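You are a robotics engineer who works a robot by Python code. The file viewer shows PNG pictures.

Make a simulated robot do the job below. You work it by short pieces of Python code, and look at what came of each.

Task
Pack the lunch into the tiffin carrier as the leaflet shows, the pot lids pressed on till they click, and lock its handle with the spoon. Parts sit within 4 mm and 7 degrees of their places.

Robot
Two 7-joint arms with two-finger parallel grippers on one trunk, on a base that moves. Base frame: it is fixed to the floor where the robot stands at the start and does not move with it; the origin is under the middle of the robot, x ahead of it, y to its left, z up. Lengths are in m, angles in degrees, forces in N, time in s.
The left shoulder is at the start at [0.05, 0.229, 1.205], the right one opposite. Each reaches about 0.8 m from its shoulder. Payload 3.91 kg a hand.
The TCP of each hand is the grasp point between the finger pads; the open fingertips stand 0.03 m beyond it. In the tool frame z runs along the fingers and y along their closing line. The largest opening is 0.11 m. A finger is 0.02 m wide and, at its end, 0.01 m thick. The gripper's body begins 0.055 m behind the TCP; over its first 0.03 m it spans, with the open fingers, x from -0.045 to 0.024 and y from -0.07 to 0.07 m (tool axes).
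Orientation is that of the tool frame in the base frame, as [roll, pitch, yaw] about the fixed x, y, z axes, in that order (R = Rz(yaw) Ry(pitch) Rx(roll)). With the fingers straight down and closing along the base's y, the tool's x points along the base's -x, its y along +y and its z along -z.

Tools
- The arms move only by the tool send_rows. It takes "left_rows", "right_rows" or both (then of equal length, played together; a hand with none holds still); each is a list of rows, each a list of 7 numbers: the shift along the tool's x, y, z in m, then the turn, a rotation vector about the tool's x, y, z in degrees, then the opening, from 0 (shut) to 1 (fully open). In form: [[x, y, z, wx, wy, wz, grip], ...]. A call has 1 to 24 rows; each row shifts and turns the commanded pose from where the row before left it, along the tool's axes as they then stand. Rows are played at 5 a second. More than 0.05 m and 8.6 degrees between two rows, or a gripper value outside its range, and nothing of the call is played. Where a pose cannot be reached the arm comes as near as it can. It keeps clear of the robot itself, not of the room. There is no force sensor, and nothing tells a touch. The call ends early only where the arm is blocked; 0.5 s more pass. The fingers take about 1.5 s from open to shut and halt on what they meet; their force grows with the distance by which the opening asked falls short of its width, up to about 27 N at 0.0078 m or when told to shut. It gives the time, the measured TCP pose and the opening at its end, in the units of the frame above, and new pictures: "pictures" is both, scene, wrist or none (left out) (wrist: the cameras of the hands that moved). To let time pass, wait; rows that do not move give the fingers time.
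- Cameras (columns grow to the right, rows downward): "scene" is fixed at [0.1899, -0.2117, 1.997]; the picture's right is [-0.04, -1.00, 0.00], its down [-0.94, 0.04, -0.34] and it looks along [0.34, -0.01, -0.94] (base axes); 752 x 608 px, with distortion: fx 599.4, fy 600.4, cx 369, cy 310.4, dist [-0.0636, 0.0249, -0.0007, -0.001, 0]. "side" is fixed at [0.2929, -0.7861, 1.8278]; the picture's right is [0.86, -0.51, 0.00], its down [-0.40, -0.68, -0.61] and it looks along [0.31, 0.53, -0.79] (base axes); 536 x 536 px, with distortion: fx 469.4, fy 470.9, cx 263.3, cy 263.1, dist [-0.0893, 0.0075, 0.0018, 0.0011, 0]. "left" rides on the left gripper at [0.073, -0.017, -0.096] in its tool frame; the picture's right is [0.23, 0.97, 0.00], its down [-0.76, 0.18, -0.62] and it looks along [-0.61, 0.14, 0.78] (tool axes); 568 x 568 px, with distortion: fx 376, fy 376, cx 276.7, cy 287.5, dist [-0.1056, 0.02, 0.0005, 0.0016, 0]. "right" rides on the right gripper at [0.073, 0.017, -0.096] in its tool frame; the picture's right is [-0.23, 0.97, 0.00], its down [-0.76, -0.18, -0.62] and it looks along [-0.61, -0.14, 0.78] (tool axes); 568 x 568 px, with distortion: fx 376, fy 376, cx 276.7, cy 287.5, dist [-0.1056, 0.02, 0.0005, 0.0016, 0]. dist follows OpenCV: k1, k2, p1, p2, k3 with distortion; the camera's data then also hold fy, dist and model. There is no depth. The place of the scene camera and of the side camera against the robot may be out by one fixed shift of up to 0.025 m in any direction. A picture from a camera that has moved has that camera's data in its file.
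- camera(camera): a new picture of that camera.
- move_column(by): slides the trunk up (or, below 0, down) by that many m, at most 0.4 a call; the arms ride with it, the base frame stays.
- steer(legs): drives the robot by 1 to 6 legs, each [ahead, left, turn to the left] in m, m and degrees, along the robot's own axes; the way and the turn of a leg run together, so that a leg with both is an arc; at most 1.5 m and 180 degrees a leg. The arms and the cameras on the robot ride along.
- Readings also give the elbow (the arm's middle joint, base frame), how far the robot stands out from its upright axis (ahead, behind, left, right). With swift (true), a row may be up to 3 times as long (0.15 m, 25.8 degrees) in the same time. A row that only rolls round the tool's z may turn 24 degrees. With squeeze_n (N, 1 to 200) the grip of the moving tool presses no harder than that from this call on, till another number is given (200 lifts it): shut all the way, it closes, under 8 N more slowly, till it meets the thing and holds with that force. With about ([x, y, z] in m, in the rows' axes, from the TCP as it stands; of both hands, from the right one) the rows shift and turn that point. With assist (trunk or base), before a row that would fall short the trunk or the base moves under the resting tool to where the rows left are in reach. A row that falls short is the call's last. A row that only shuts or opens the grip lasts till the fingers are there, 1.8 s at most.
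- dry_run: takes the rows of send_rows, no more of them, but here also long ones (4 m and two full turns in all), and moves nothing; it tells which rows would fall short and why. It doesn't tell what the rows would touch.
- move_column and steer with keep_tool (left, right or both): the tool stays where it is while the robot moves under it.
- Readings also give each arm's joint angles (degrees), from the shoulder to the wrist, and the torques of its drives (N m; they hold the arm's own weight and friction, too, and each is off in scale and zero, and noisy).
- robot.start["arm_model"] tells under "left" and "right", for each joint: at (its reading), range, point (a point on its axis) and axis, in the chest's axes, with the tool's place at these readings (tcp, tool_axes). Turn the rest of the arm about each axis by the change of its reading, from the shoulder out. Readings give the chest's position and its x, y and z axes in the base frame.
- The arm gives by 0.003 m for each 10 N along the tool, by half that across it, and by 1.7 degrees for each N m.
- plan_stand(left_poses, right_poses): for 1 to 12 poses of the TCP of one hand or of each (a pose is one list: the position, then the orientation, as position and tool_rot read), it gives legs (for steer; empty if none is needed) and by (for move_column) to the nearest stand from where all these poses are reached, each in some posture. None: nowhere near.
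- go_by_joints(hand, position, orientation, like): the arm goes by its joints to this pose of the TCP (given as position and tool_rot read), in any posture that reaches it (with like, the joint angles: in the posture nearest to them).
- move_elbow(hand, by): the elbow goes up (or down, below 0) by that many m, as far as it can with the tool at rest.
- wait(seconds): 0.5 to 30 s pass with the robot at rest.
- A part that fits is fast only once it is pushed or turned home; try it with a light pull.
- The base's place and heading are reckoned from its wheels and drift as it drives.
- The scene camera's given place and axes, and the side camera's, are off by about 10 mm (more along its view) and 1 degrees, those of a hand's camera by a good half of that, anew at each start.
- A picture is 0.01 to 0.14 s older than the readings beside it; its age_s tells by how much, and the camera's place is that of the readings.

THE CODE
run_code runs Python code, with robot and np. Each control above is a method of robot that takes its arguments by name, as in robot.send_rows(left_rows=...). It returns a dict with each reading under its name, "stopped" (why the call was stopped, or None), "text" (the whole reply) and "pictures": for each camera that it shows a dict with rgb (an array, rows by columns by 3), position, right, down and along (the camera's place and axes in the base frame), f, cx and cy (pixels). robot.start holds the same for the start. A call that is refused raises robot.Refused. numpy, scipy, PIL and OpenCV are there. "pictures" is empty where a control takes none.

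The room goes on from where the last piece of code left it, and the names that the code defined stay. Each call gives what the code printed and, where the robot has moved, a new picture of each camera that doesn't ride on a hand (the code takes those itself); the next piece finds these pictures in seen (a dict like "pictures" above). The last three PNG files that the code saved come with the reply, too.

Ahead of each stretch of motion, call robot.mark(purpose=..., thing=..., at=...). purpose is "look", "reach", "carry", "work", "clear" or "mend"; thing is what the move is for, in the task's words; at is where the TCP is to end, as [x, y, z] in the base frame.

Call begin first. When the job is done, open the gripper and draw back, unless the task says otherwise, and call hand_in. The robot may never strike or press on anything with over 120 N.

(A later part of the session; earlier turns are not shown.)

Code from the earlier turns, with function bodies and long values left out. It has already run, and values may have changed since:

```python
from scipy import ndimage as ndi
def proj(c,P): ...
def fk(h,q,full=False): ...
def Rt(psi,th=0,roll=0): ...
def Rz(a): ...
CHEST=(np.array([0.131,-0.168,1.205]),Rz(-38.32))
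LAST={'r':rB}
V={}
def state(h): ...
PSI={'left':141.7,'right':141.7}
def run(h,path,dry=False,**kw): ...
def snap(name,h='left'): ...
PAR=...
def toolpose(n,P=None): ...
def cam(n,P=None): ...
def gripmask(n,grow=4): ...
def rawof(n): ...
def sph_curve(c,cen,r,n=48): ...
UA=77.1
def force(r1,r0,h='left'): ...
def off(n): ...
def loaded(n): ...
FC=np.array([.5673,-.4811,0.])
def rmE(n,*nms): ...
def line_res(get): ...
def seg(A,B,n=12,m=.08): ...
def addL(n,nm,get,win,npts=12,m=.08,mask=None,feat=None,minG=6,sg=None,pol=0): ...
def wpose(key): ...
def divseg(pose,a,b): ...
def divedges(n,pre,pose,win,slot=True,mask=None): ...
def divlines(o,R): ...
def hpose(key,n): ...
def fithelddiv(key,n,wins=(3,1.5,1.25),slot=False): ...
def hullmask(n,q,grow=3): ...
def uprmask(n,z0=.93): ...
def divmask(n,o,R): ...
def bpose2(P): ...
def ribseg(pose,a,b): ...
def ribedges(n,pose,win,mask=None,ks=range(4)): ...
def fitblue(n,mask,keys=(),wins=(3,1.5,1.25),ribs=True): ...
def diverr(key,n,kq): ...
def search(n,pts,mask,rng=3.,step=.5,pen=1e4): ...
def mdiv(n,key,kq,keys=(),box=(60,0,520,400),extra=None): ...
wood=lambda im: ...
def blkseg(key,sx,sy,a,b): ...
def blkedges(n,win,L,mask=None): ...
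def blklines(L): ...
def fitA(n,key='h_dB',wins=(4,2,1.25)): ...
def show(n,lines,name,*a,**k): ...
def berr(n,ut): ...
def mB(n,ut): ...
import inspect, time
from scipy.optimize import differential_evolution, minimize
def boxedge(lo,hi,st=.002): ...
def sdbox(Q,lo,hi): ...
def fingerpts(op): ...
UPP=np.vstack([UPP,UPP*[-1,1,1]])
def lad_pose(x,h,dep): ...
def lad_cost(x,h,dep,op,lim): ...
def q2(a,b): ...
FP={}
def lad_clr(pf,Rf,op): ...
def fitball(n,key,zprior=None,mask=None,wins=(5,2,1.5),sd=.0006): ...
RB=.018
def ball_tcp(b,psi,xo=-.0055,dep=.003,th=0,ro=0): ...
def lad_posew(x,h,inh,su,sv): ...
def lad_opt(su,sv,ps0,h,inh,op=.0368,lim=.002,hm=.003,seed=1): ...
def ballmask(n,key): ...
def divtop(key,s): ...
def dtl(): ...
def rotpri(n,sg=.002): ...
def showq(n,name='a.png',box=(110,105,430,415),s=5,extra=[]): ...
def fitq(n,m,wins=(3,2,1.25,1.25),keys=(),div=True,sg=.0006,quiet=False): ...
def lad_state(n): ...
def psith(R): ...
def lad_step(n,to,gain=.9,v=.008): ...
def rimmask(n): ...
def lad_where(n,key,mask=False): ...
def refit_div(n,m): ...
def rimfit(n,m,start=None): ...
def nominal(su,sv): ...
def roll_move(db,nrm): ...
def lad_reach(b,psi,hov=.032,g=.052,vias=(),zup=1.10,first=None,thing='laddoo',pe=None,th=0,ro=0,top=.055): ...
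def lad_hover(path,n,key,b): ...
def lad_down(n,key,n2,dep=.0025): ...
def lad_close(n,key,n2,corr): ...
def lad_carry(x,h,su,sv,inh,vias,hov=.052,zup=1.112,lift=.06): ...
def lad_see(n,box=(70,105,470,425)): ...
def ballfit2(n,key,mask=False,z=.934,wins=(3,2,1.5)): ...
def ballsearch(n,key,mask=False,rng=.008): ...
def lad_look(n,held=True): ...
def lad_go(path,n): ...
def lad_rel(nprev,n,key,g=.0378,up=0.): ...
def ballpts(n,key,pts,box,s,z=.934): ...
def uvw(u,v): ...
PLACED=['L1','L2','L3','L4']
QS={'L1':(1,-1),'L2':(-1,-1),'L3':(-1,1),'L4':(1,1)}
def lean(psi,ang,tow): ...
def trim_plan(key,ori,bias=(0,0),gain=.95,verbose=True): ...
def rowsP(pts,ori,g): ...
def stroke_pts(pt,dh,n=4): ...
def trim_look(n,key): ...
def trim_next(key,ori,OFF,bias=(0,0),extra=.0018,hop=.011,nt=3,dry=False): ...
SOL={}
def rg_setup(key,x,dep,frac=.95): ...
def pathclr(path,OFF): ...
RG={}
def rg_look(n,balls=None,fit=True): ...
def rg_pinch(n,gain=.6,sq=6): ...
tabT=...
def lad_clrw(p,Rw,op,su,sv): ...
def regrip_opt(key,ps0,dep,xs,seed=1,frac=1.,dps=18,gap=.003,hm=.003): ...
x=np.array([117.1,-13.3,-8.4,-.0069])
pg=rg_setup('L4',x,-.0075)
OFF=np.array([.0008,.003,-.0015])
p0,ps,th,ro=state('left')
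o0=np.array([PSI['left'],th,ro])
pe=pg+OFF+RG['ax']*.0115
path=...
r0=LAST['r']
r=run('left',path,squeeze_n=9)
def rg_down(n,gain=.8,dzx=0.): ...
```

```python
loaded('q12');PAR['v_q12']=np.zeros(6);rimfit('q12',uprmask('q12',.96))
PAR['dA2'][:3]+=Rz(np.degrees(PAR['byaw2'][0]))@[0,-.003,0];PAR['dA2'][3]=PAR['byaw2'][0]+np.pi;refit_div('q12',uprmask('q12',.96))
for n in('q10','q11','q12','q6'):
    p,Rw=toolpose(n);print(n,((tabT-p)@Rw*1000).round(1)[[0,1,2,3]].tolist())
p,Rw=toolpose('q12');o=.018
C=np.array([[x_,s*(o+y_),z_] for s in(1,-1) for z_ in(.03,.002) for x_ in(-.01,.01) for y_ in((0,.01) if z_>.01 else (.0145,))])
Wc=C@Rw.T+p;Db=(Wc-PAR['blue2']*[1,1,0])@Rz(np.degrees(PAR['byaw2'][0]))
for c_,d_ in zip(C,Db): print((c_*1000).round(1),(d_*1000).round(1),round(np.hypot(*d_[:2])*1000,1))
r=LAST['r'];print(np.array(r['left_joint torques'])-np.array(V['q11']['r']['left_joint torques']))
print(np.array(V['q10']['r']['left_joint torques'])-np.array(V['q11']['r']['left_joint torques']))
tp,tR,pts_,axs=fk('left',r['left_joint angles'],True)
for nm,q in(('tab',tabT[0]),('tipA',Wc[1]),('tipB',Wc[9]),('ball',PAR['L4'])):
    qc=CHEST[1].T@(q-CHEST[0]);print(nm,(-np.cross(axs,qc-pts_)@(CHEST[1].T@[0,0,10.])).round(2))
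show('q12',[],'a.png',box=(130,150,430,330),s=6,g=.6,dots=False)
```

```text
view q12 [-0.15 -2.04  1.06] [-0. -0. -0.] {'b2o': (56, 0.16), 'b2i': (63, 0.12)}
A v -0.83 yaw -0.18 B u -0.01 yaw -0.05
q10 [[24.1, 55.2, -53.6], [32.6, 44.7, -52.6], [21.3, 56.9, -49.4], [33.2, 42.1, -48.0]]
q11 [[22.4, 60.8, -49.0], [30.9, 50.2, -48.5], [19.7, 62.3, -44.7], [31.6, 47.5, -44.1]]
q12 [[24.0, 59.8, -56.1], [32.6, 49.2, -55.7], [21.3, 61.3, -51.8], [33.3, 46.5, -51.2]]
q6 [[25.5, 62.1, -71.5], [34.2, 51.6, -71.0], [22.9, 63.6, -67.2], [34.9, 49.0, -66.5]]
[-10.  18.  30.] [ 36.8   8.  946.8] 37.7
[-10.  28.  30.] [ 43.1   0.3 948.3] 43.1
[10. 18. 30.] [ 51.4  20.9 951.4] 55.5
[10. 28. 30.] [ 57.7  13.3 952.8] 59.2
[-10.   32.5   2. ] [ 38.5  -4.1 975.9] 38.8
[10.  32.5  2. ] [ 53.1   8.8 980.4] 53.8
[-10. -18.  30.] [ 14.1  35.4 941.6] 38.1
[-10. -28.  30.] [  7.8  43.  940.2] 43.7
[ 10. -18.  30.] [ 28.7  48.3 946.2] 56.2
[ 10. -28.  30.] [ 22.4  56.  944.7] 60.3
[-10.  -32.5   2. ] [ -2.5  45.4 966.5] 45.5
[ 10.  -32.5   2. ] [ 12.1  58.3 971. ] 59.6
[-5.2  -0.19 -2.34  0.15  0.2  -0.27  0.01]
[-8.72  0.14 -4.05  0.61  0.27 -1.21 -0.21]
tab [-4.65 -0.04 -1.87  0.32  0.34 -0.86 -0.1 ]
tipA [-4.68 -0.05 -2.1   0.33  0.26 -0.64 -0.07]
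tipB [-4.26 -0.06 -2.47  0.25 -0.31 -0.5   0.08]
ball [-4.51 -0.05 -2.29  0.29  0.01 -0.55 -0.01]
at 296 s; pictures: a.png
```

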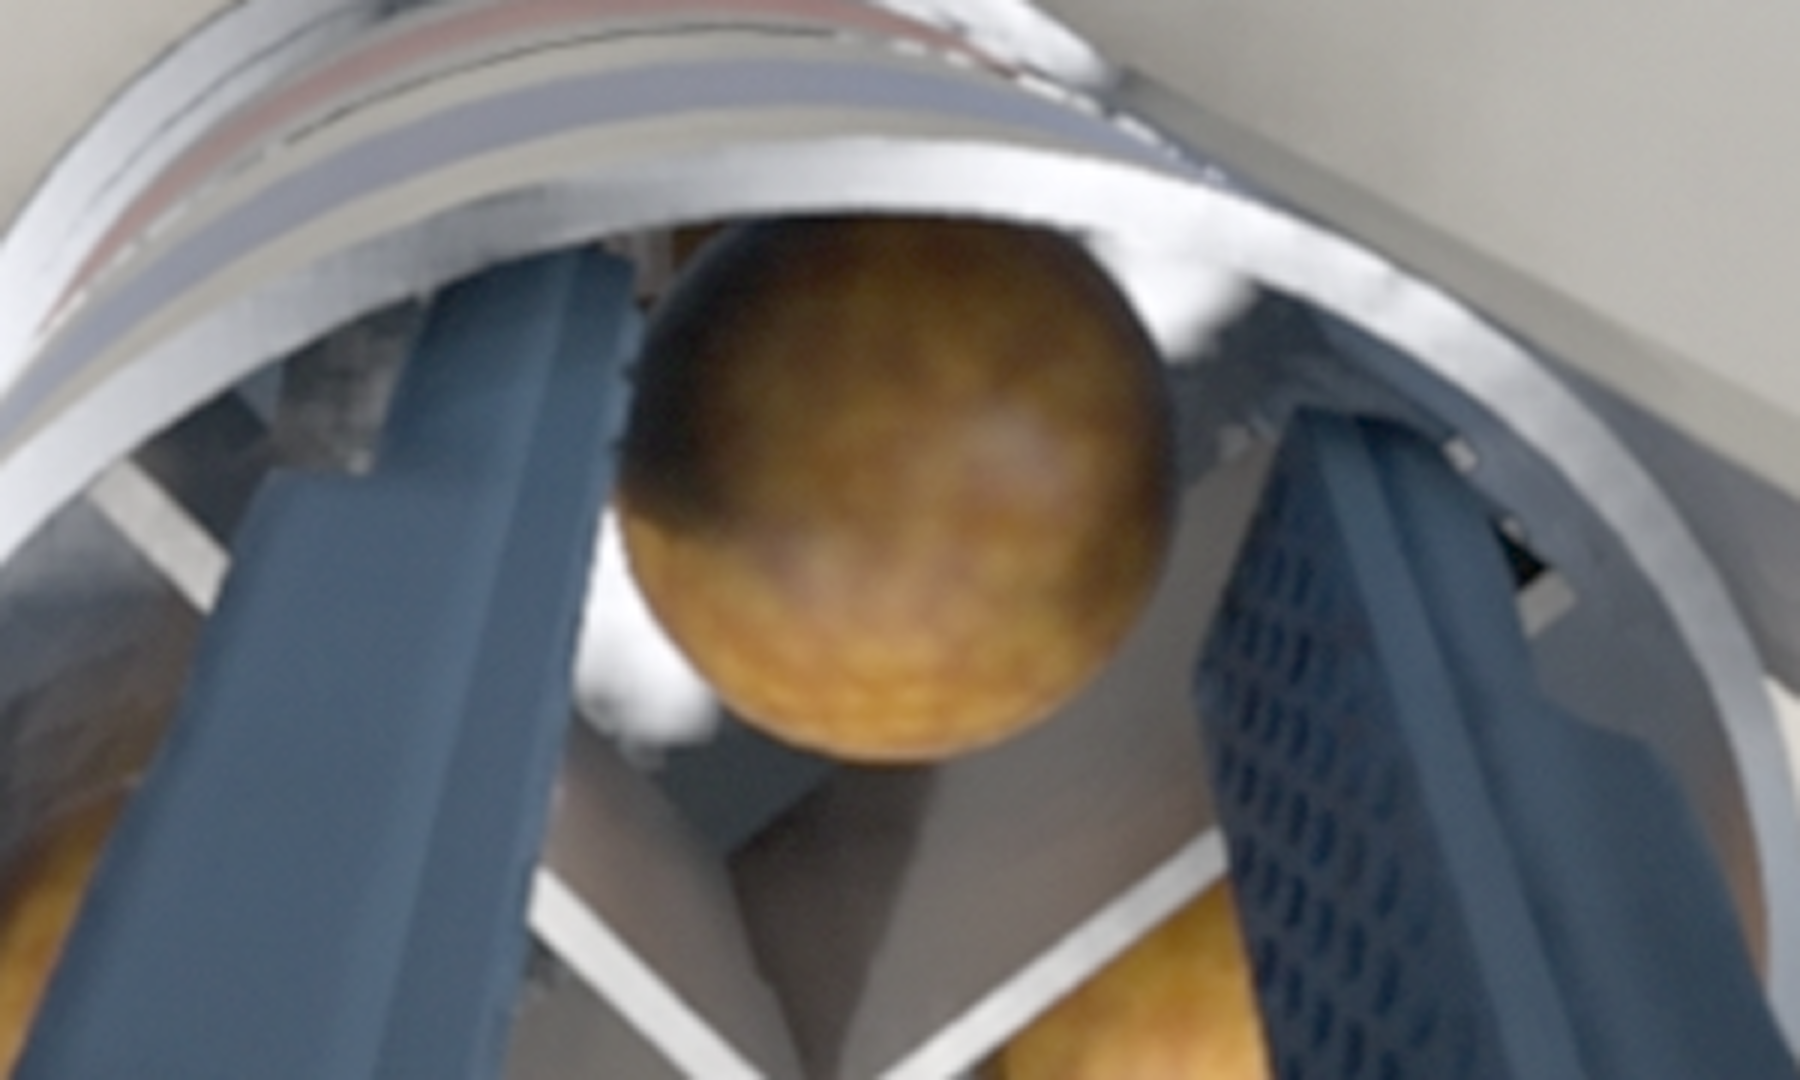

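```python
p0,ps,th,ro=state('left');o=(PSI['left'],th,ro);d=Rz(UA)@np.array([.0003,.0014,0])
r0=V['q11']['r'];r=run('left',np.array(rowsP([p0+d+[0,0,.002]],o,.033)+rowsP([p0+d],o,.033)+rowsP([p0+d],o,0)),squeeze_n=8);print(force(r,r0));rg_look('q13')
```

```text
t=296.8 read-cmd [ 0.15 -1.98  2.43 -0.13 -0.18  0.18] open 0.0299 q [92.0, 5.7, -102.8, 66.2, -82.5, 94.8, -145.7] chestz 1.2031 ["left joints allow a turn about the tool's z of: [20.0, -320.0]"]
[0.1 1.2 4.9]
q13 cam-cmd [ 1.23 -4.25  1.15 -0.12 -0.07  0.22]
view q13 [-0.56 -1.31  1.25] [ 0.   -0.01 -0.  ] {'b2o': (60, 0.14), 'b2i': (65, 0.1)}
A v -0.72 yaw -0.36 B u 0.02 yaw -0.12
L4 uv [30.3 25.6] tool [-7.  -0.2 37.9] 36
above 0.5 lat uv [ 0.16 -0.04] clear [ 3.2  5.  11.2  0.7  1.8] off [ 0.1   3.38 -2.44]
at 297 s; pictures: scene, side, a.png
```

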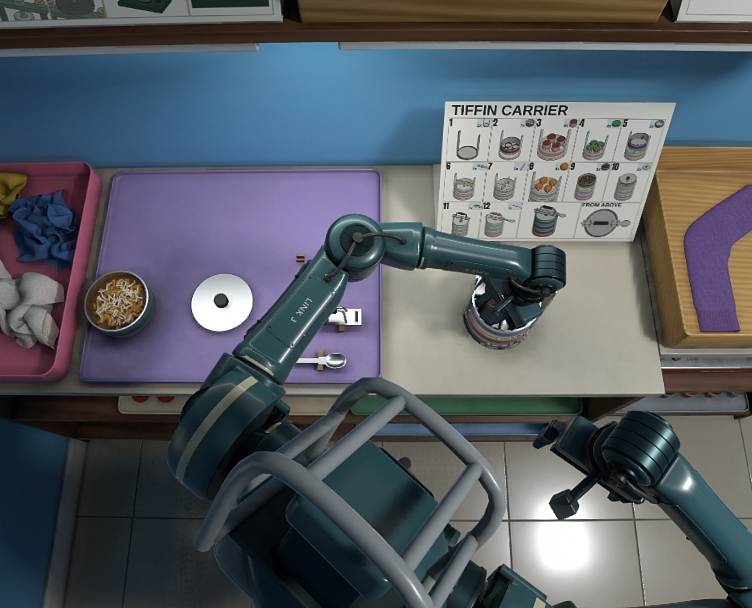

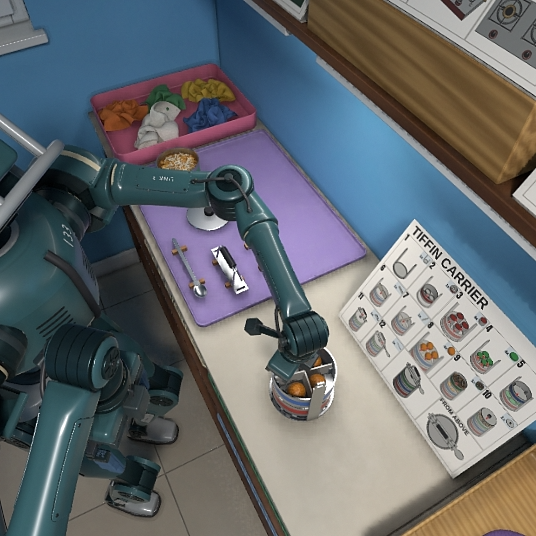

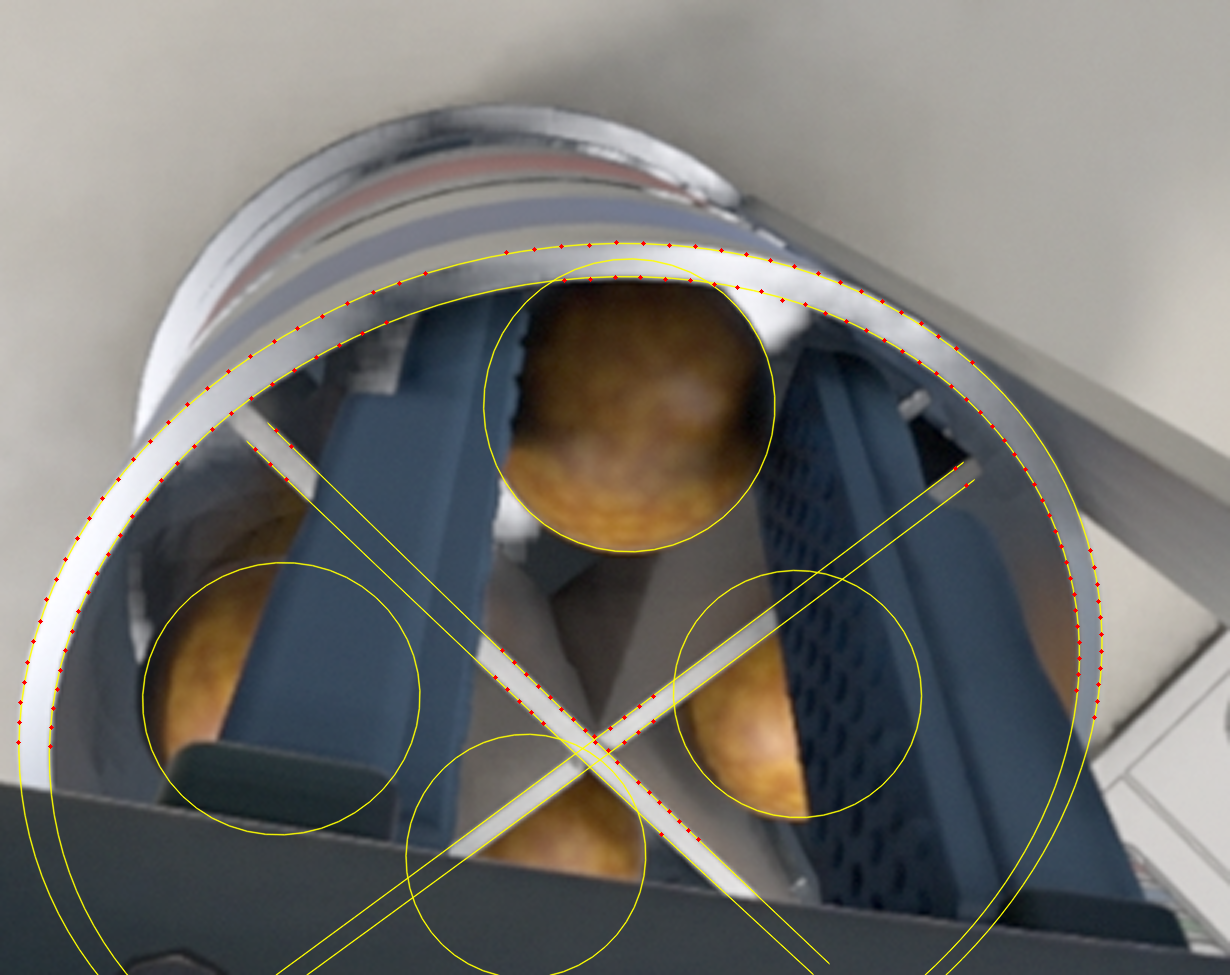

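```python
def rg_shift(n,duv,up=.003):
    p0,ps,th,ro=state('left');o=(PSI['left'],th,ro);d=Rz(UA)@np.r_[duv,0];U=np.array([0,0,up])
    r0=LAST['r'];r=run('left',np.array(rowsP([p0+U,p0+U+d*.4,p0+U+d*.9,p0+d+U*.4,p0+d],o,0)));print(force(r,r0))
    PAR[RG['key']]=PAR[RG['key']]+d*.8;rg_look(n)
rg_shift('q14',[-.0058,0])
```

```text
t=297.9 read-cmd [-0.15 -3.02  5.83 -0.18 -0.09  0.1 ] open 0.0243 q [92.1, 4.4, -102.5, 64.5, -82.3, 95.3, -146.2] chestz 1.2031 ["left joints allow a turn about the tool's z of: [20.0, -320.0]"]
[ 0.4 -1.2  4.6]
q14 cam-cmd [-0.99 -3.9   5.67 -0.1  -0.1   0.08]
view q14 [-0.5  -1.1   2.07] [ 0.   -0.01 -0.  ] {'b2o': (72, 0.14), 'b2i': (80, 0.11)}
A v -0.79 yaw -0.34 B u -0.03 yaw -0.17
L4 uv [28.2 30.5] tool [-2.2 -1.5 42.5] 8
above 4.0 lat uv [-3.41 -4.18] clear [ 6.1  2.  11.5  3.8  6.5] off [ 0.88  3.4  -5.91]
at 298 s; pictures: scene, side, a.png
```

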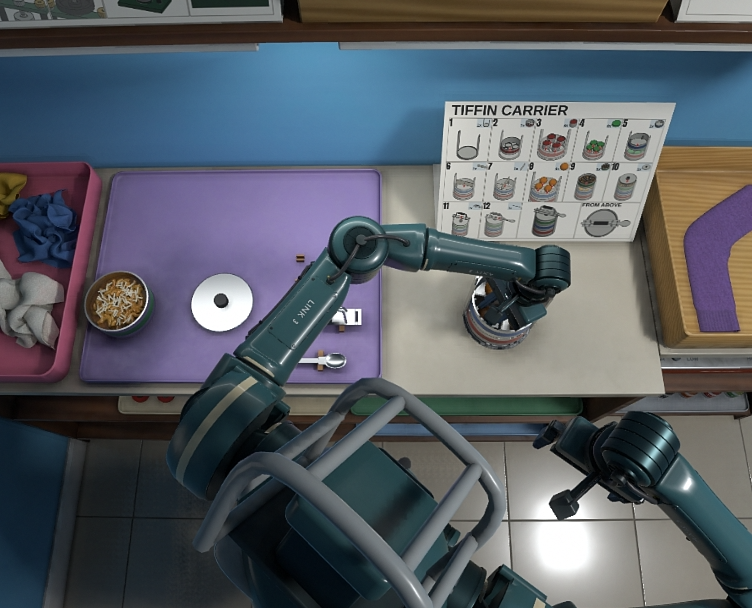

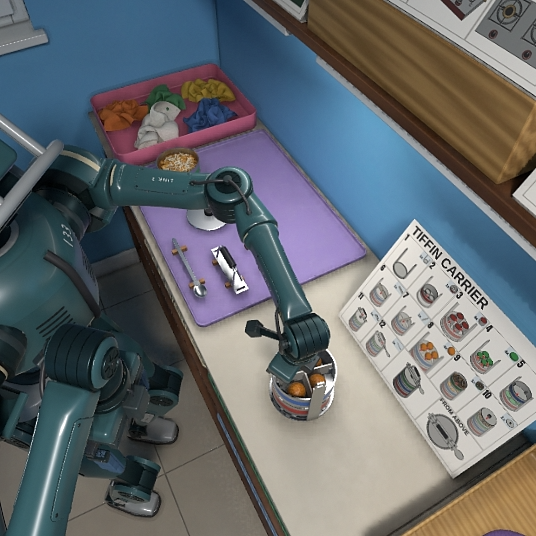

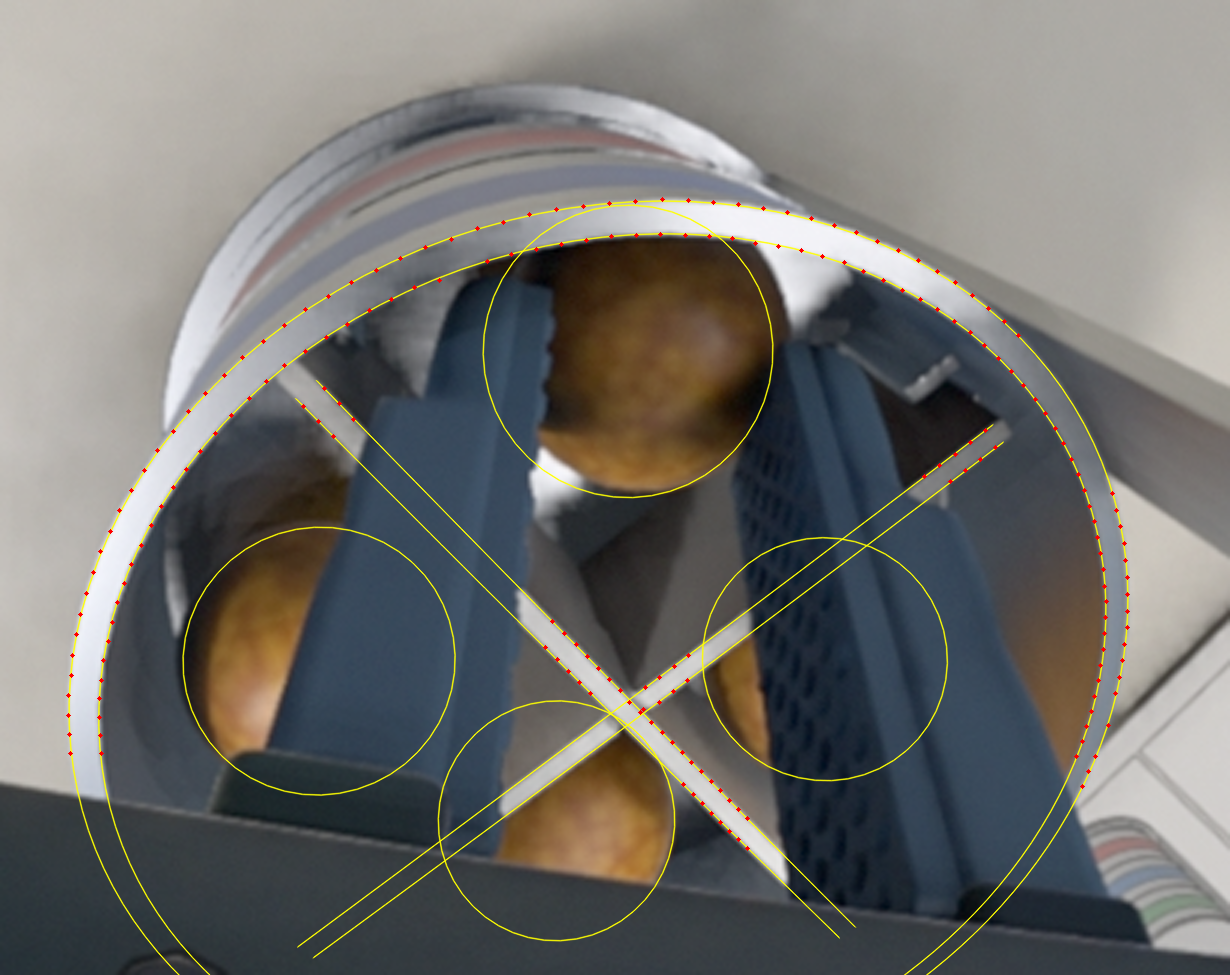

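```python
p0,ps,th,ro=state('left');o=(PSI['left'],th,ro);d=Rz(UA)@np.array([.001,.0008,0])
r0=V['q11']['r'];r=run('left',np.array(rowsP([p0+[0,0,.005]],o,.029)+rowsP([p0+d+[0,0,.010]],o,.0375)));print(force(r,r0))
PAR['L4']=uvw(.030,.027);rg_look('q15')
```

```text
t=300.7 read-cmd [ 0.5  -3.28  1.03 -0.13  0.26  0.27] open 0.0376 q [92.5, 5.1, -102.1, 65.4, -81.8, 95.8, -146.1] chestz 1.2029 ["left joints allow a turn about the tool's z of: [20.0, -320.0]"]
[ 0.9 -0.6  0.4]
q15 cam-cmd [ 0.21 -1.92 -0.22 -0.09  0.33  0.2 ]
view q15 [ 0.   -0.8   0.12] [-0. -0. -0.] {'b2o': (62, 0.1), 'b2i': (62, 0.11)}
A v -0.79 yaw -0.34 B u -1.08 yaw -0.18
L4 uv [31.1 26.1] tool [-5.6  1.9 46.8] 66
above 8.4 lat uv [-3.5   0.47] clear [ 2.2  1.9  9.6 -0.4  4.2] off [-0.24  2.54 -0.39]
at 301 s; pictures: scene, side, a.png
```

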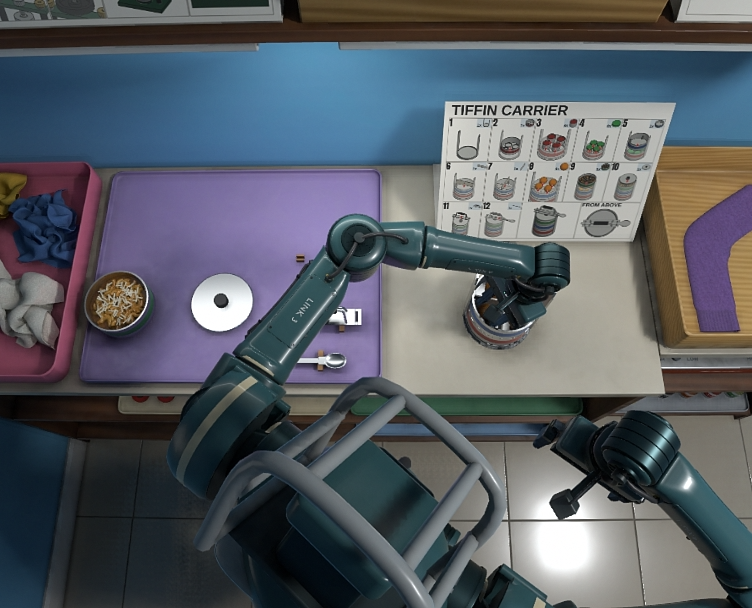

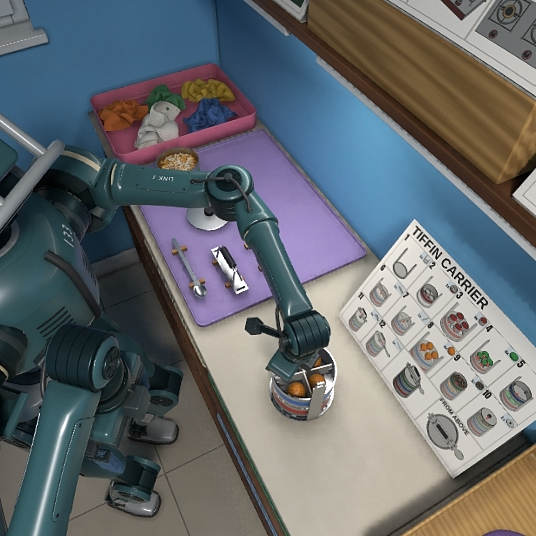

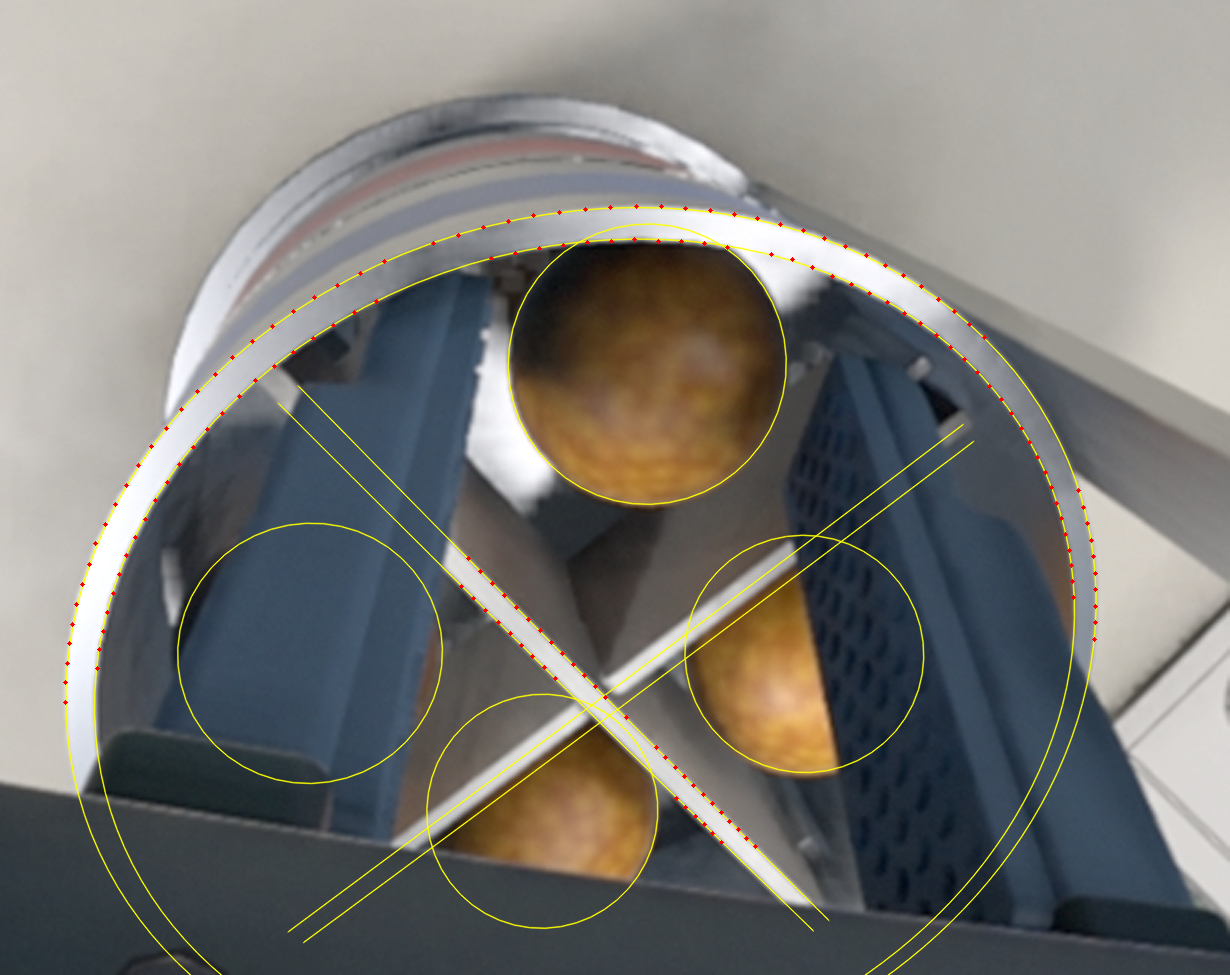

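```python
def clrF(p,Rw,op,su,sv):
    old=PAR['dX'];PAR['dX']=uvw(-.0009*su,-.0009*sv)[:2];c=lad_clrw(p,Rw,op,su,sv);PAR['dX']=old;return c
def H_poses(key,x,h,dep):
    R1=Rt(*x[:3]);R2=Rt(*(x[:3]+x[4:7]));inh=np.array([x[3],0,.03-dep]);su,sv=QS[key]
    t=R2@R1.T@[0,0,1.];rock=-RB*np.r_[t[:2],0];rest=nominal(su,sv)+Rz(UA)@[x[7]*su,x[8]*sv,0]
    return PAR[key]-R1@inh,R1,rest-rock+[0,0,h]-R2@inh,R2,rock
def H_opt(key,ps0,h,dep,xs,lim=.001,seed=1,dt=5):
    su,sv=QS[key]
    def cl(x):
        p1,R1,p2,R2,_=H_poses(key,x,h,dep);return clrF(p1,R1,.0372,su,sv),clrF(p2,R2,.0372,su,sv)
    def cost(x):
        a,b=cl(x);return -1000*(min(a[:4].min(),b[:4].min())+.1*(a[:4].min()+b[:4].min()))+3000*max(0,.002-min(a[4],b[4]))+3000*max(0,np.hypot(x[7],x[8])-lim)
    r=differential_evolution(cost,[(ps0-15,ps0+15),(-20,20),(-20,20),xs,(-6,6),(-dt,dt),(-dt,dt),(-lim,lim),(-lim,lim)],popsize=8,maxiter=70,seed=seed,polish=False,tol=0)
    a,b=cl(r.x);print(key,h,dep,(r.x*[1,1,1,1e3,1,1,1,1e3,1e3]).round(1),'start',(a*1e3).round(1),'end',(b*1e3).round(1));return r.x
t0=time.time()
for h in(.003,.007,.011): SOL['H4',h]=H_opt('L4',120,h,.001,(-.007,0))
print(time.time()-t0)
```

```text
L4 0.003 0.001 [119.7 -15.  -11.8  -4.1  -3.4   4.9   3.8   0.1   1. ] start [ 0.   0.1  3.  -0.   6.3] end [0.  0.1 5.8 0.3 2.2]
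L4 0.007 0.001 [119.3 -13.2 -12.3  -3.8  -3.5   5.    1.1   0.2   0.8] start [0.2 0.2 3.1 0.2 5.6] end [0.3 0.3 6.7 0.3 2.7]
L4 0.011 0.001 [119.3 -13.2 -12.3  -3.9  -1.7   4.5  -0.2   0.9   0.4] start [0.2 0.2 3.1 0.2 5.6] end [0.6 0.7 7.1 0.8 2.5]
97.69784569740295
at 301 s; pictures: none, as the robot has not moved
```

```python
PAR['L2']=uvw(-.0243,-.0203);PAR['L3']=uvw(-.0296,.0244)
for h in(.003,.008): SOL['H2',h]=H_opt('L2',122,h,.0005,(0,.008));SOL['H3',h]=H_opt('L3',212,h,.001,(-.007,0))
```

```text
L2 0.003 0.0005 [120.8  -1.   14.9   8.    1.7   4.3  -1.4   0.2  -1. ] start [-1.2 -1.3  4.7 -1.4  2.4] end [ 1.6 -1.3  7.7 -1.1  2.2]
L3 0.003 0.001 [211.9 -13.9  13.1  -6.3  -0.1   3.   -4.7   0.6   0.1] start [0.2 0.2 3.6 0.2 8.5] end [0.8 0.7 5.1 0.7 2. ]
L2 0.008 0.0005 [120.7  -0.8  14.7   8.    1.6   3.2  -1.3   0.6  -0.5] start [-1.2 -1.3  4.6 -1.2  2. ] end [2.5 0.4 7.7 0.4 2.1]
L3 0.008 0.001 [211.9 -13.5  13.2  -6.2  -1.2   2.9  -2.6   0.9  -0.3] start [0.2 0.2 3.6 0.1 7.9] end [1.3 1.1 8.1 1.  2.7]
at 301 s; pictures: none, as the robot has not moved
```

```python
PAR['dA2'][:3]+=Rz(np.degrees(PAR['byaw2'][0]))@[0,.0016,0];refit_div('q15',uprmask('q15',.96))
def tipinfo(p,Rw,op,key):
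    su,sv=QS[key];o=op/2;C=np.array([[x_,s*(o+.01),.03] for s in(1,-1) for x_ in(-.01,.01)]);D=(C@Rw.T+p-PAR['blue2']*[1,1,0])@Rz(np.degrees(PAR['byaw2'][0]))*[su,sv,1]*1000
    a=D[np.argmin(D[:,1])];b=D[np.argmin(D[:,0])]
    return f"tipA v{a[1]:.1f} z{a[2]:.1f} | tipB u{b[0]:.1f} z{b[2]:.1f} | clrF {(clrF(p,Rw,op,su,sv)*1000).round(1)} | ball {((PAR[key]-p)@Rw*1000).round(1)}"
p,Rw=toolpose('q15');print('now',tipinfo(p,Rw,.0376,'L4'))
x=SOL['H4',.007];p1,R1,p2,R2,rock=H_poses('L4',x,.007,.001);print(rock)
for s in(.020,.017,.014,.011,.008,.004,0):
    for f,dv in((1,.0018),(1,0)):
        q=p1-R1[:,2]*s*f+Rz(UA)@[0,dv,0];print(s,dv,tipinfo(q,R1,.0372,'L4'))
```

```text
A v 0.86 yaw -0.17 B u -1.08 yaw -0.18
now tipA v2.0 z953.0 | tipB u4.0 z945.0 | clrF [ 2.3  1.7  9.6 -0.4  4.2] | ball [-5.6  1.9 46.8]
[ 0.00038865 -0.00154427 -0.        ]
0.02 0.0018 tipA v2.6 z956.6 | tipB u2.6 z944.8 | clrF [ 5.8  0.1  9.5  0.6 11. ] | ball [-5.   1.4 49. ]
0.02 0 tipA v0.8 z956.6 | tipB u2.7 z944.8 | clrF [ 5.3  0.2 10.4  2.3 11. ] | ball [-3.8 -0.  49. ]
0.017 0.0018 tipA v2.6 z953.8 | tipB u3.5 z941.9 | clrF [3.3 0.1 7.5 0.3 8.8] | ball [-5.   1.4 46. ]
0.017 0 tipA v0.8 z953.8 | tipB u3.6 z941.9 | clrF [2.6 0.2 8.7 2.  8.8] | ball [-3.8 -0.  46. ]
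0.014 0.0018 tipA v2.6 z950.9 | tipB u4.5 z939.1 | clrF [2.  0.1 6.4 0.  7.2] | ball [-5.   1.4 43. ]
0.014 0 tipA v0.8 z950.9 | tipB u4.5 z939.1 | clrF [0.2 0.1 7.7 1.7 7.2] | ball [-3.8 -0.  43. ]
0.011 0.0018 tipA v2.6 z948.1 | tipB u5.4 z936.2 | clrF [ 2.   0.   6.5 -0.2  6.6] | ball [-5.   1.4 40. ]
0.011 0 tipA v0.8 z948.1 | tipB u5.4 z936.2 | clrF [0.2 0.1 7.9 1.4 6.6] | ball [-3.8  0.  40. ]
0.008 0.0018 tipA v2.6 z945.2 | tipB u6.3 z933.3 | clrF [ 2.   0.   7.2 -0.5  6.6] | ball [-5.   1.4 37. ]
0.008 0 tipA v0.8 z945.2 | tipB u6.3 z933.3 | clrF [0.2 0.1 8.5 1.1 6.6] | ball [-3.8  0.  37. ]
0.004 0.0018 tipA v2.5 z941.4 | tipB u7.5 z929.5 | clrF [ 2.   0.   7.1 -1.2  6.6] | ball [-5.   1.4 33. ]
0.004 0 tipA v0.7 z941.4 | tipB u7.6 z929.5 | clrF [0.2 0.  6.5 0.5 6.6] | ball [-3.8  0.  33. ]
0 0.0018 tipA v2.5 z937.6 | tipB u8.8 z925.7 | clrF [ 2.   0.2  4.2 -1.5  5.6] | ball [-5.   1.4 29. ]
0 0 tipA v0.7 z937.6 | tipB u8.8 z925.7 | clrF [0.2 0.2 3.1 0.2 5.6] | ball [-3.8  0.  29. ]
at 301 s; pictures: none, as the robot has not moved
```

```python
def H_setup(key,x,h,dep):
    p1,R1,p2,R2,rock=H_poses(key,x,h,dep);su,sv=QS[key];ax=-R1[:,2]/-R1[2,2]
    RG.update(key=key,x=x,h=h,dep=dep,inh=np.array([x[3],0,.03-dep]),ax=ax,Rw=R1,su=su,sv=sv,op=.0372);return p1,R1
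def H_look(n,balls=None):
    for k,i in(('dA2',1),('dB2',0)):
        best=None;m=uprmask(n,.96) if n in V else None
    snap(n);PAR['v_'+n]=np.zeros(6);m=uprmask(n,.96)
    if V[n]['read'][0][2]-V[n]['cmd'][0][2]>.005: loaded(n)
    rimfit(n,m);c=cam(n);G=rawof(n).astype(np.float32).mean(2);bad=gripmask(n)|m;Rb=Rz(np.degrees(PAR['byaw2'][0]))
    for k,i,yw in(('dA2',1,np.pi),('dB2',0,1.5*np.pi)):
        best=None
        for t in np.arange(-.002,.0021,.0002):
            def ln(o):
                q=np.zeros((80,3));q[:,1-i]=np.linspace(-.055,.055,80);q[:,i]=t+o;q[:,2]=.9512;u=proj(c,q@Rb.T+PAR['blue2']*[1,1,0]);ui=np.clip(u.round().astype(int),0,567);return ndi.map_coordinates(G,u[:,::-1].T,order=1),~bad[ui[:,1],ui[:,0]]
            a=[ln(o) for o in(-.0021,-.0008,.0008,.0021)];ok=np.all([z[1] for z in a],0);sc=(a[1][0]+a[2][0]-a[0][0]-a[3][0])[ok].mean()
            if best is None or sc>best[0]: best=(sc,t)
        q=np.zeros(3);q[i]=best[1];PAR[k]=np.r_[(PAR['blue2']+Rb@q)[:2],.9512,PAR['byaw2'][0]+yw];print(k,round(best[1]*1000,1),end=' ')
    a=(PAR['dA2'][:3]-PAR['blue2'])@Rb;b=(PAR['dB2'][:3]-PAR['blue2'])@Rb;PAR['dX']=(PAR['blue2']+Rb@[b[0],a[1],0])[:2];print()
    for k in(balls if balls is not None else[RG['key']]):
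        try: ballsearch(n,k,rng=.003)
        except Exception as e: print(k,'unseen')
    p,Rw=toolpose(n);err=p+Rw@RG['inh']-PAR[RG['key']];dz=err[2];lat=err-RG['ax']*dz;RG['dz']=dz;RG['lat']=lat
    print('above',round(dz*1000,1),'lat uv',((lat@Rz(UA))*1000).round(2)[:2],'off',(off(n)*1000).round(2));print(tipinfo(p,Rw,V[n]['op'],RG['key']))
    showq(n,box=(70,100,480,425),s=3,extra=[sph_curve(cam(n),PAR[k],RB) for k in PLACED])
p1,R1=H_setup('L4',x,.007,.001);OFF=np.array([.0004,.0033,-.002]);dv=Rz(UA)@[0,.0016,0]
p0,ps,th,ro=state('left');o0=np.array([PSI['left'],th,ro])
a=p1-R1[:,2]*.0185+dv+OFF;b=p1-R1[:,2]*.0105+dv+OFF
path=np.array([np.r_[(p0+a)/2+[0,0,.001],(o0+x[:3])/2,.034],np.r_[a,x[:3],.034],np.r_[(a+b)/2,x[:3],.034],np.r_[b,x[:3],.034]])
for k in path: print(tipinfo(k[:3]-OFF,Rt(*k[3:6]),k[6],'L4'))
robot.mark(purpose='mend',thing='laddoo',at=list(map(float,p1)))
r0=LAST['r'];r=run('left',path);print(force(r,r0));H_look('q16')
```

```text
tipA v3.6 z955.6 | tipB u4.2 z946.2 | clrF [ 5.4  2.1 11.5  1.   8.5] | ball [-5.4  1.6 49. ]
tipA v3.6 z954.9 | tipB u4.1 z943.7 | clrF [4.7 1.1 9.8 1.5 9.9] | ball [-4.9  1.2 47.5]
tipA v3.5 z951.1 | tipB u5.3 z939.9 | clrF [3.  1.1 8.2 1.1 7.4] | ball [-4.9  1.2 43.5]
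tipA v3.5 z947.3 | tipB u6.6 z936.1 | clrF [3.  1.1 8.3 0.7 6.7] | ball [-4.9  1.2 39.5]
t=302.1 read-cmd [ 1.24  0.18  0.12 -0.05  0.2  -0.06] open 0.0345 q [92.4, 3.8, -104.0, 65.4, -83.5, 96.2, -143.3] chestz 1.203 ["left joints allow a turn about the tool's z of: [20.0, -320.0]"]
[-0.4  1.2  1.5]
q16 cam-cmd [ 1.37 -0.34  2.83  0.02  0.27 -0.12]
view q16 [ 0.19 -1.22  0.31] [-0. -0. -0.] {'b2o': (56, 0.12), 'b2i': (61, 0.09)}
dA2 0.8 dB2 -0.6 
L4 uv [30.7 26.1] tool [-6. -1. 38.] 47
above 9.3 lat uv [2.48 0.63] off [-1.06  1.28 -1.3 ]
tipA v2.5 z946.5 | tipB u8.7 z935.4 | clrF [ 1.9  2.9 10.3  0.5  4.6] | ball [-6. -1. 38.]
at 302 s; pictures: scene, side, a.png
```

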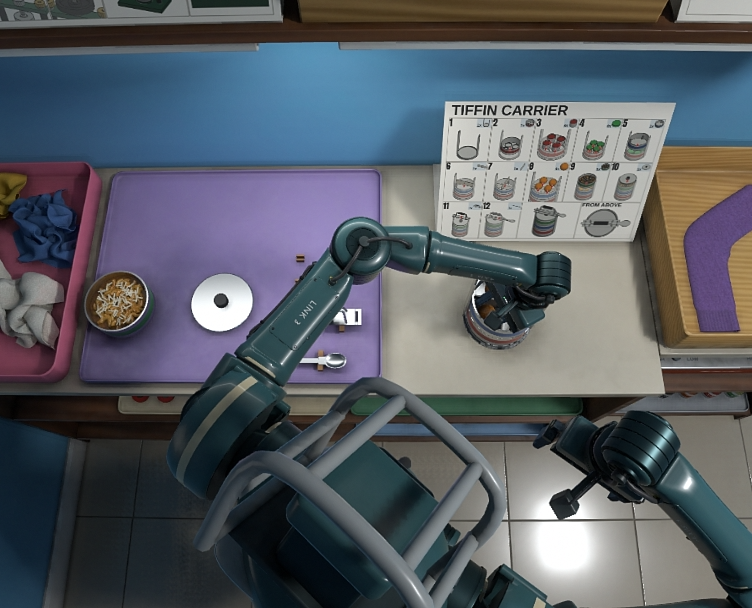

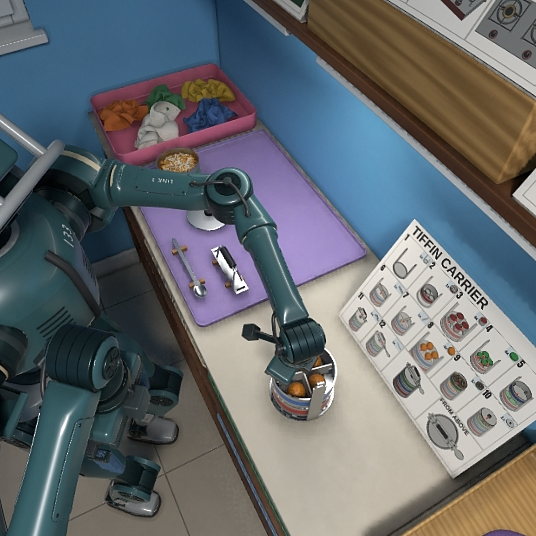

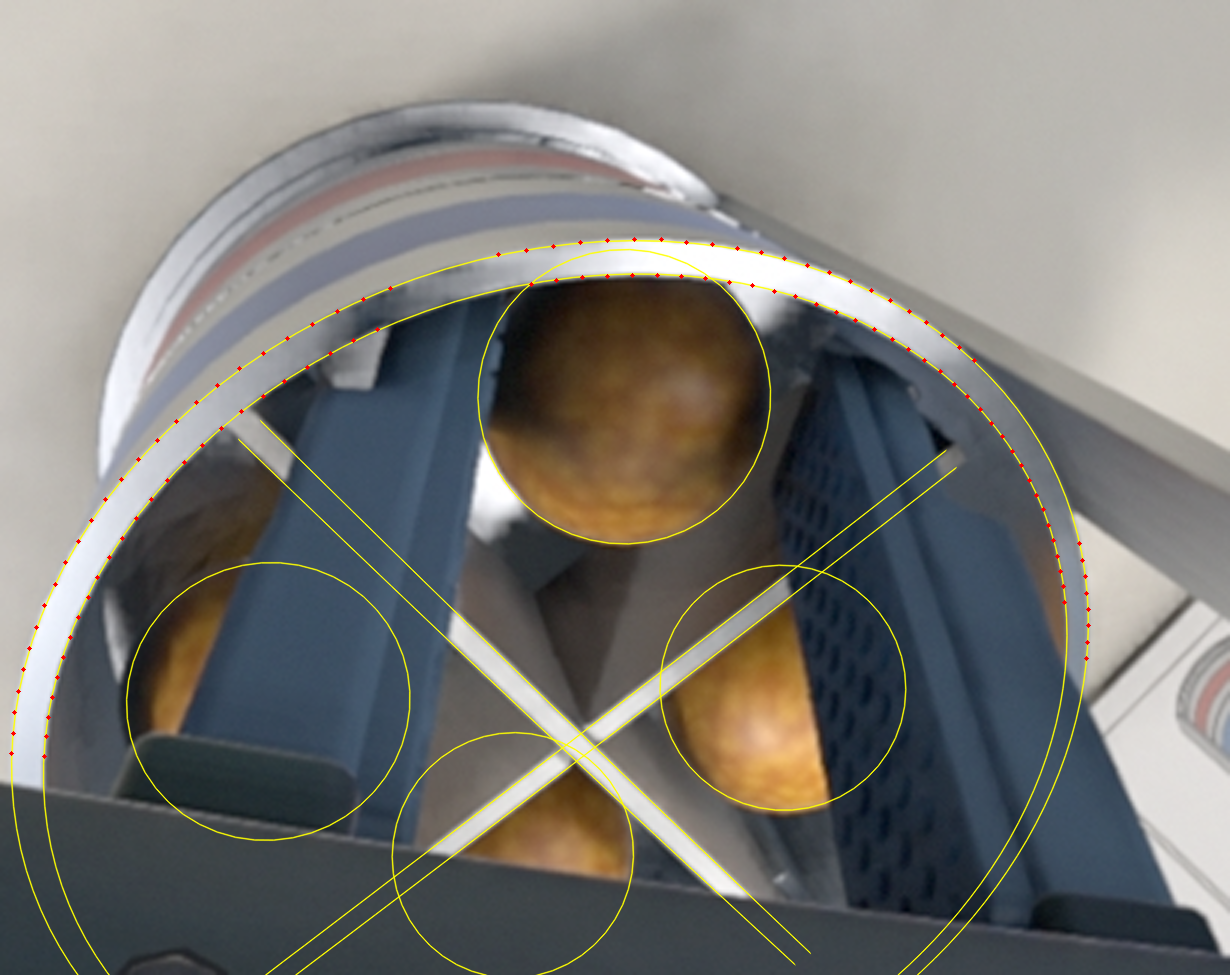

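```python
def H_down(n,extra=.001,gain=1.,op=.0374):
    p0,ps,th,ro=state('left');o=(PSI['left'],th,ro);d=-RG['ax']*RG['dz']-gain*RG['lat']-[0,0,extra];print((d@Rz(UA)*1000).round(1))
    r0=LAST['r'];r=run('left',np.array(rowsP([p0+d*[.4,.4,0],p0+d*[.7,.7,.45],p0+d*[1,1,.85],p0+d],o,op)));print(force(r,r0));H_look(n)
H_down('q17')
```

```text
[  0.5  -0.7 -10.3]
t=303.4 read-cmd [-0.07 -1.18  3.42 -0.15  0.37  0.18] open 0.0371 q [91.5, 3.6, -104.2, 64.8, -84.0, 95.5, -143.3] chestz 1.2029 ["left joints allow a turn about the tool's z of: [20.0, -320.0]"]
[2.1 0.3 4.6]
q17 cam-cmd [ 0.4  -1.38  3.58 -0.13  0.49  0.18]
view q17 [ 0.46 -1.45  0.97] [ 0. -0. -0.] {'b2o': (53, 0.14), 'b2i': (57, 0.1)}
dA2 -1.0 dB2 -1.0 
L4 uv [30.4 26.7] tool [-3.3  0.2 30.2] 45
above 1.0 lat uv [-0.61 -0.21] off [-0.57  2.31 -3.3 ]
tipA v1.2 z938.4 | tipB u7.2 z926.9 | clrF [ 0.6 -0.6  4.8  0.4  6.9] | ball [-3.3  0.2 30.2]
at 303 s; pictures: scene, side, a.png
```

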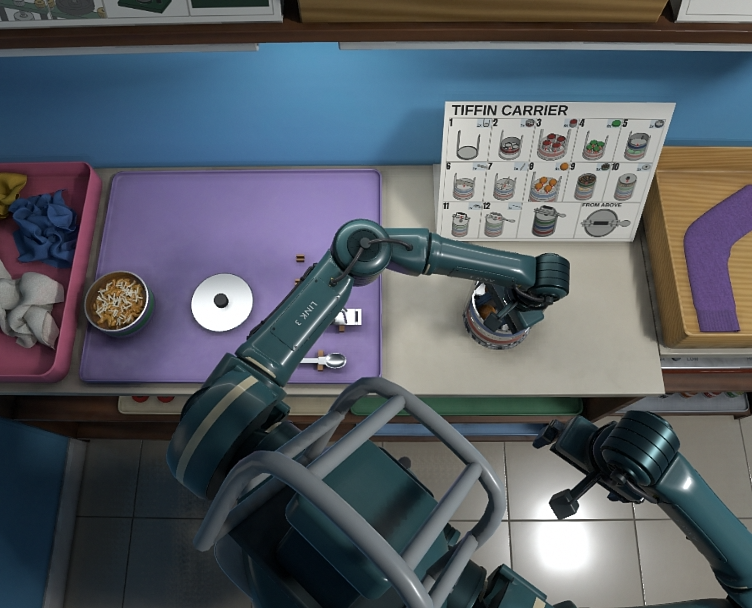

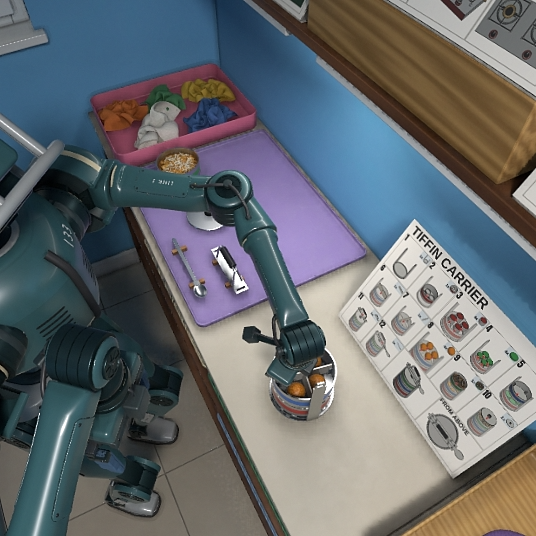

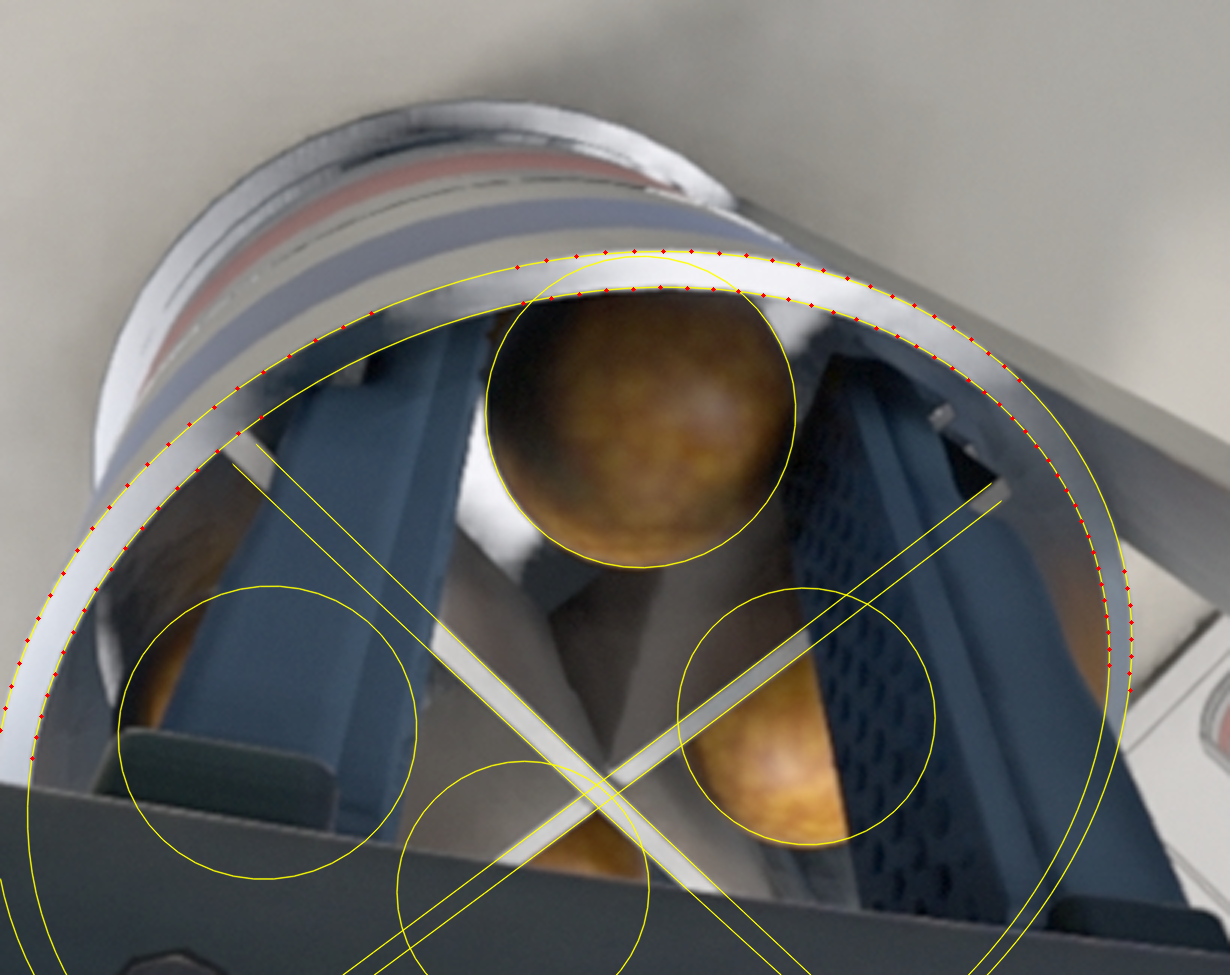

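```python
p0,ps,th,ro=state('left');o=(PSI['left'],th,ro)
r0=LAST['r'];r=run('left',np.array(rowsP([p0-[0,0,.0007]],o,0)*3),squeeze_n=8);print(force(r,r0));H_look('q18')
```

```text
t=304.6 read-cmd [-0.37 -2.58  2.72  0.21  0.13  0.49] open 0.0351 q [91.4, 3.2, -104.4, 64.5, -84.1, 95.7, -143.1] chestz 1.203 ["left joints allow a turn about the tool's z of: [20.0, -320.0]"]
[0.5 0.3 0.6]
q18 cam-cmd [-0.11 -1.64  1.82  0.2   0.09  0.32]
view q18 [ 0.02 -0.94  1.36] [ 0.   -0.01 -0.  ] {'b2o': (57, 0.18), 'b2i': (58, 0.05)}
dA2 -1.0 dB2 -1.2 
L4 uv [29.9 27.5] tool [-3.2  0.  29. ] 39
above -0.1 lat uv [-0.5  -0.38] off [ 0.14  2.34 -2.88]
tipA v2.6 z937.3 | tipB u7.8 z925.8 | clrF [ 2.  -0.7  5.7  0.4  6.6] | ball [-3.2  0.  29. ]
at 305 s; pictures: scene, side, a.png
```

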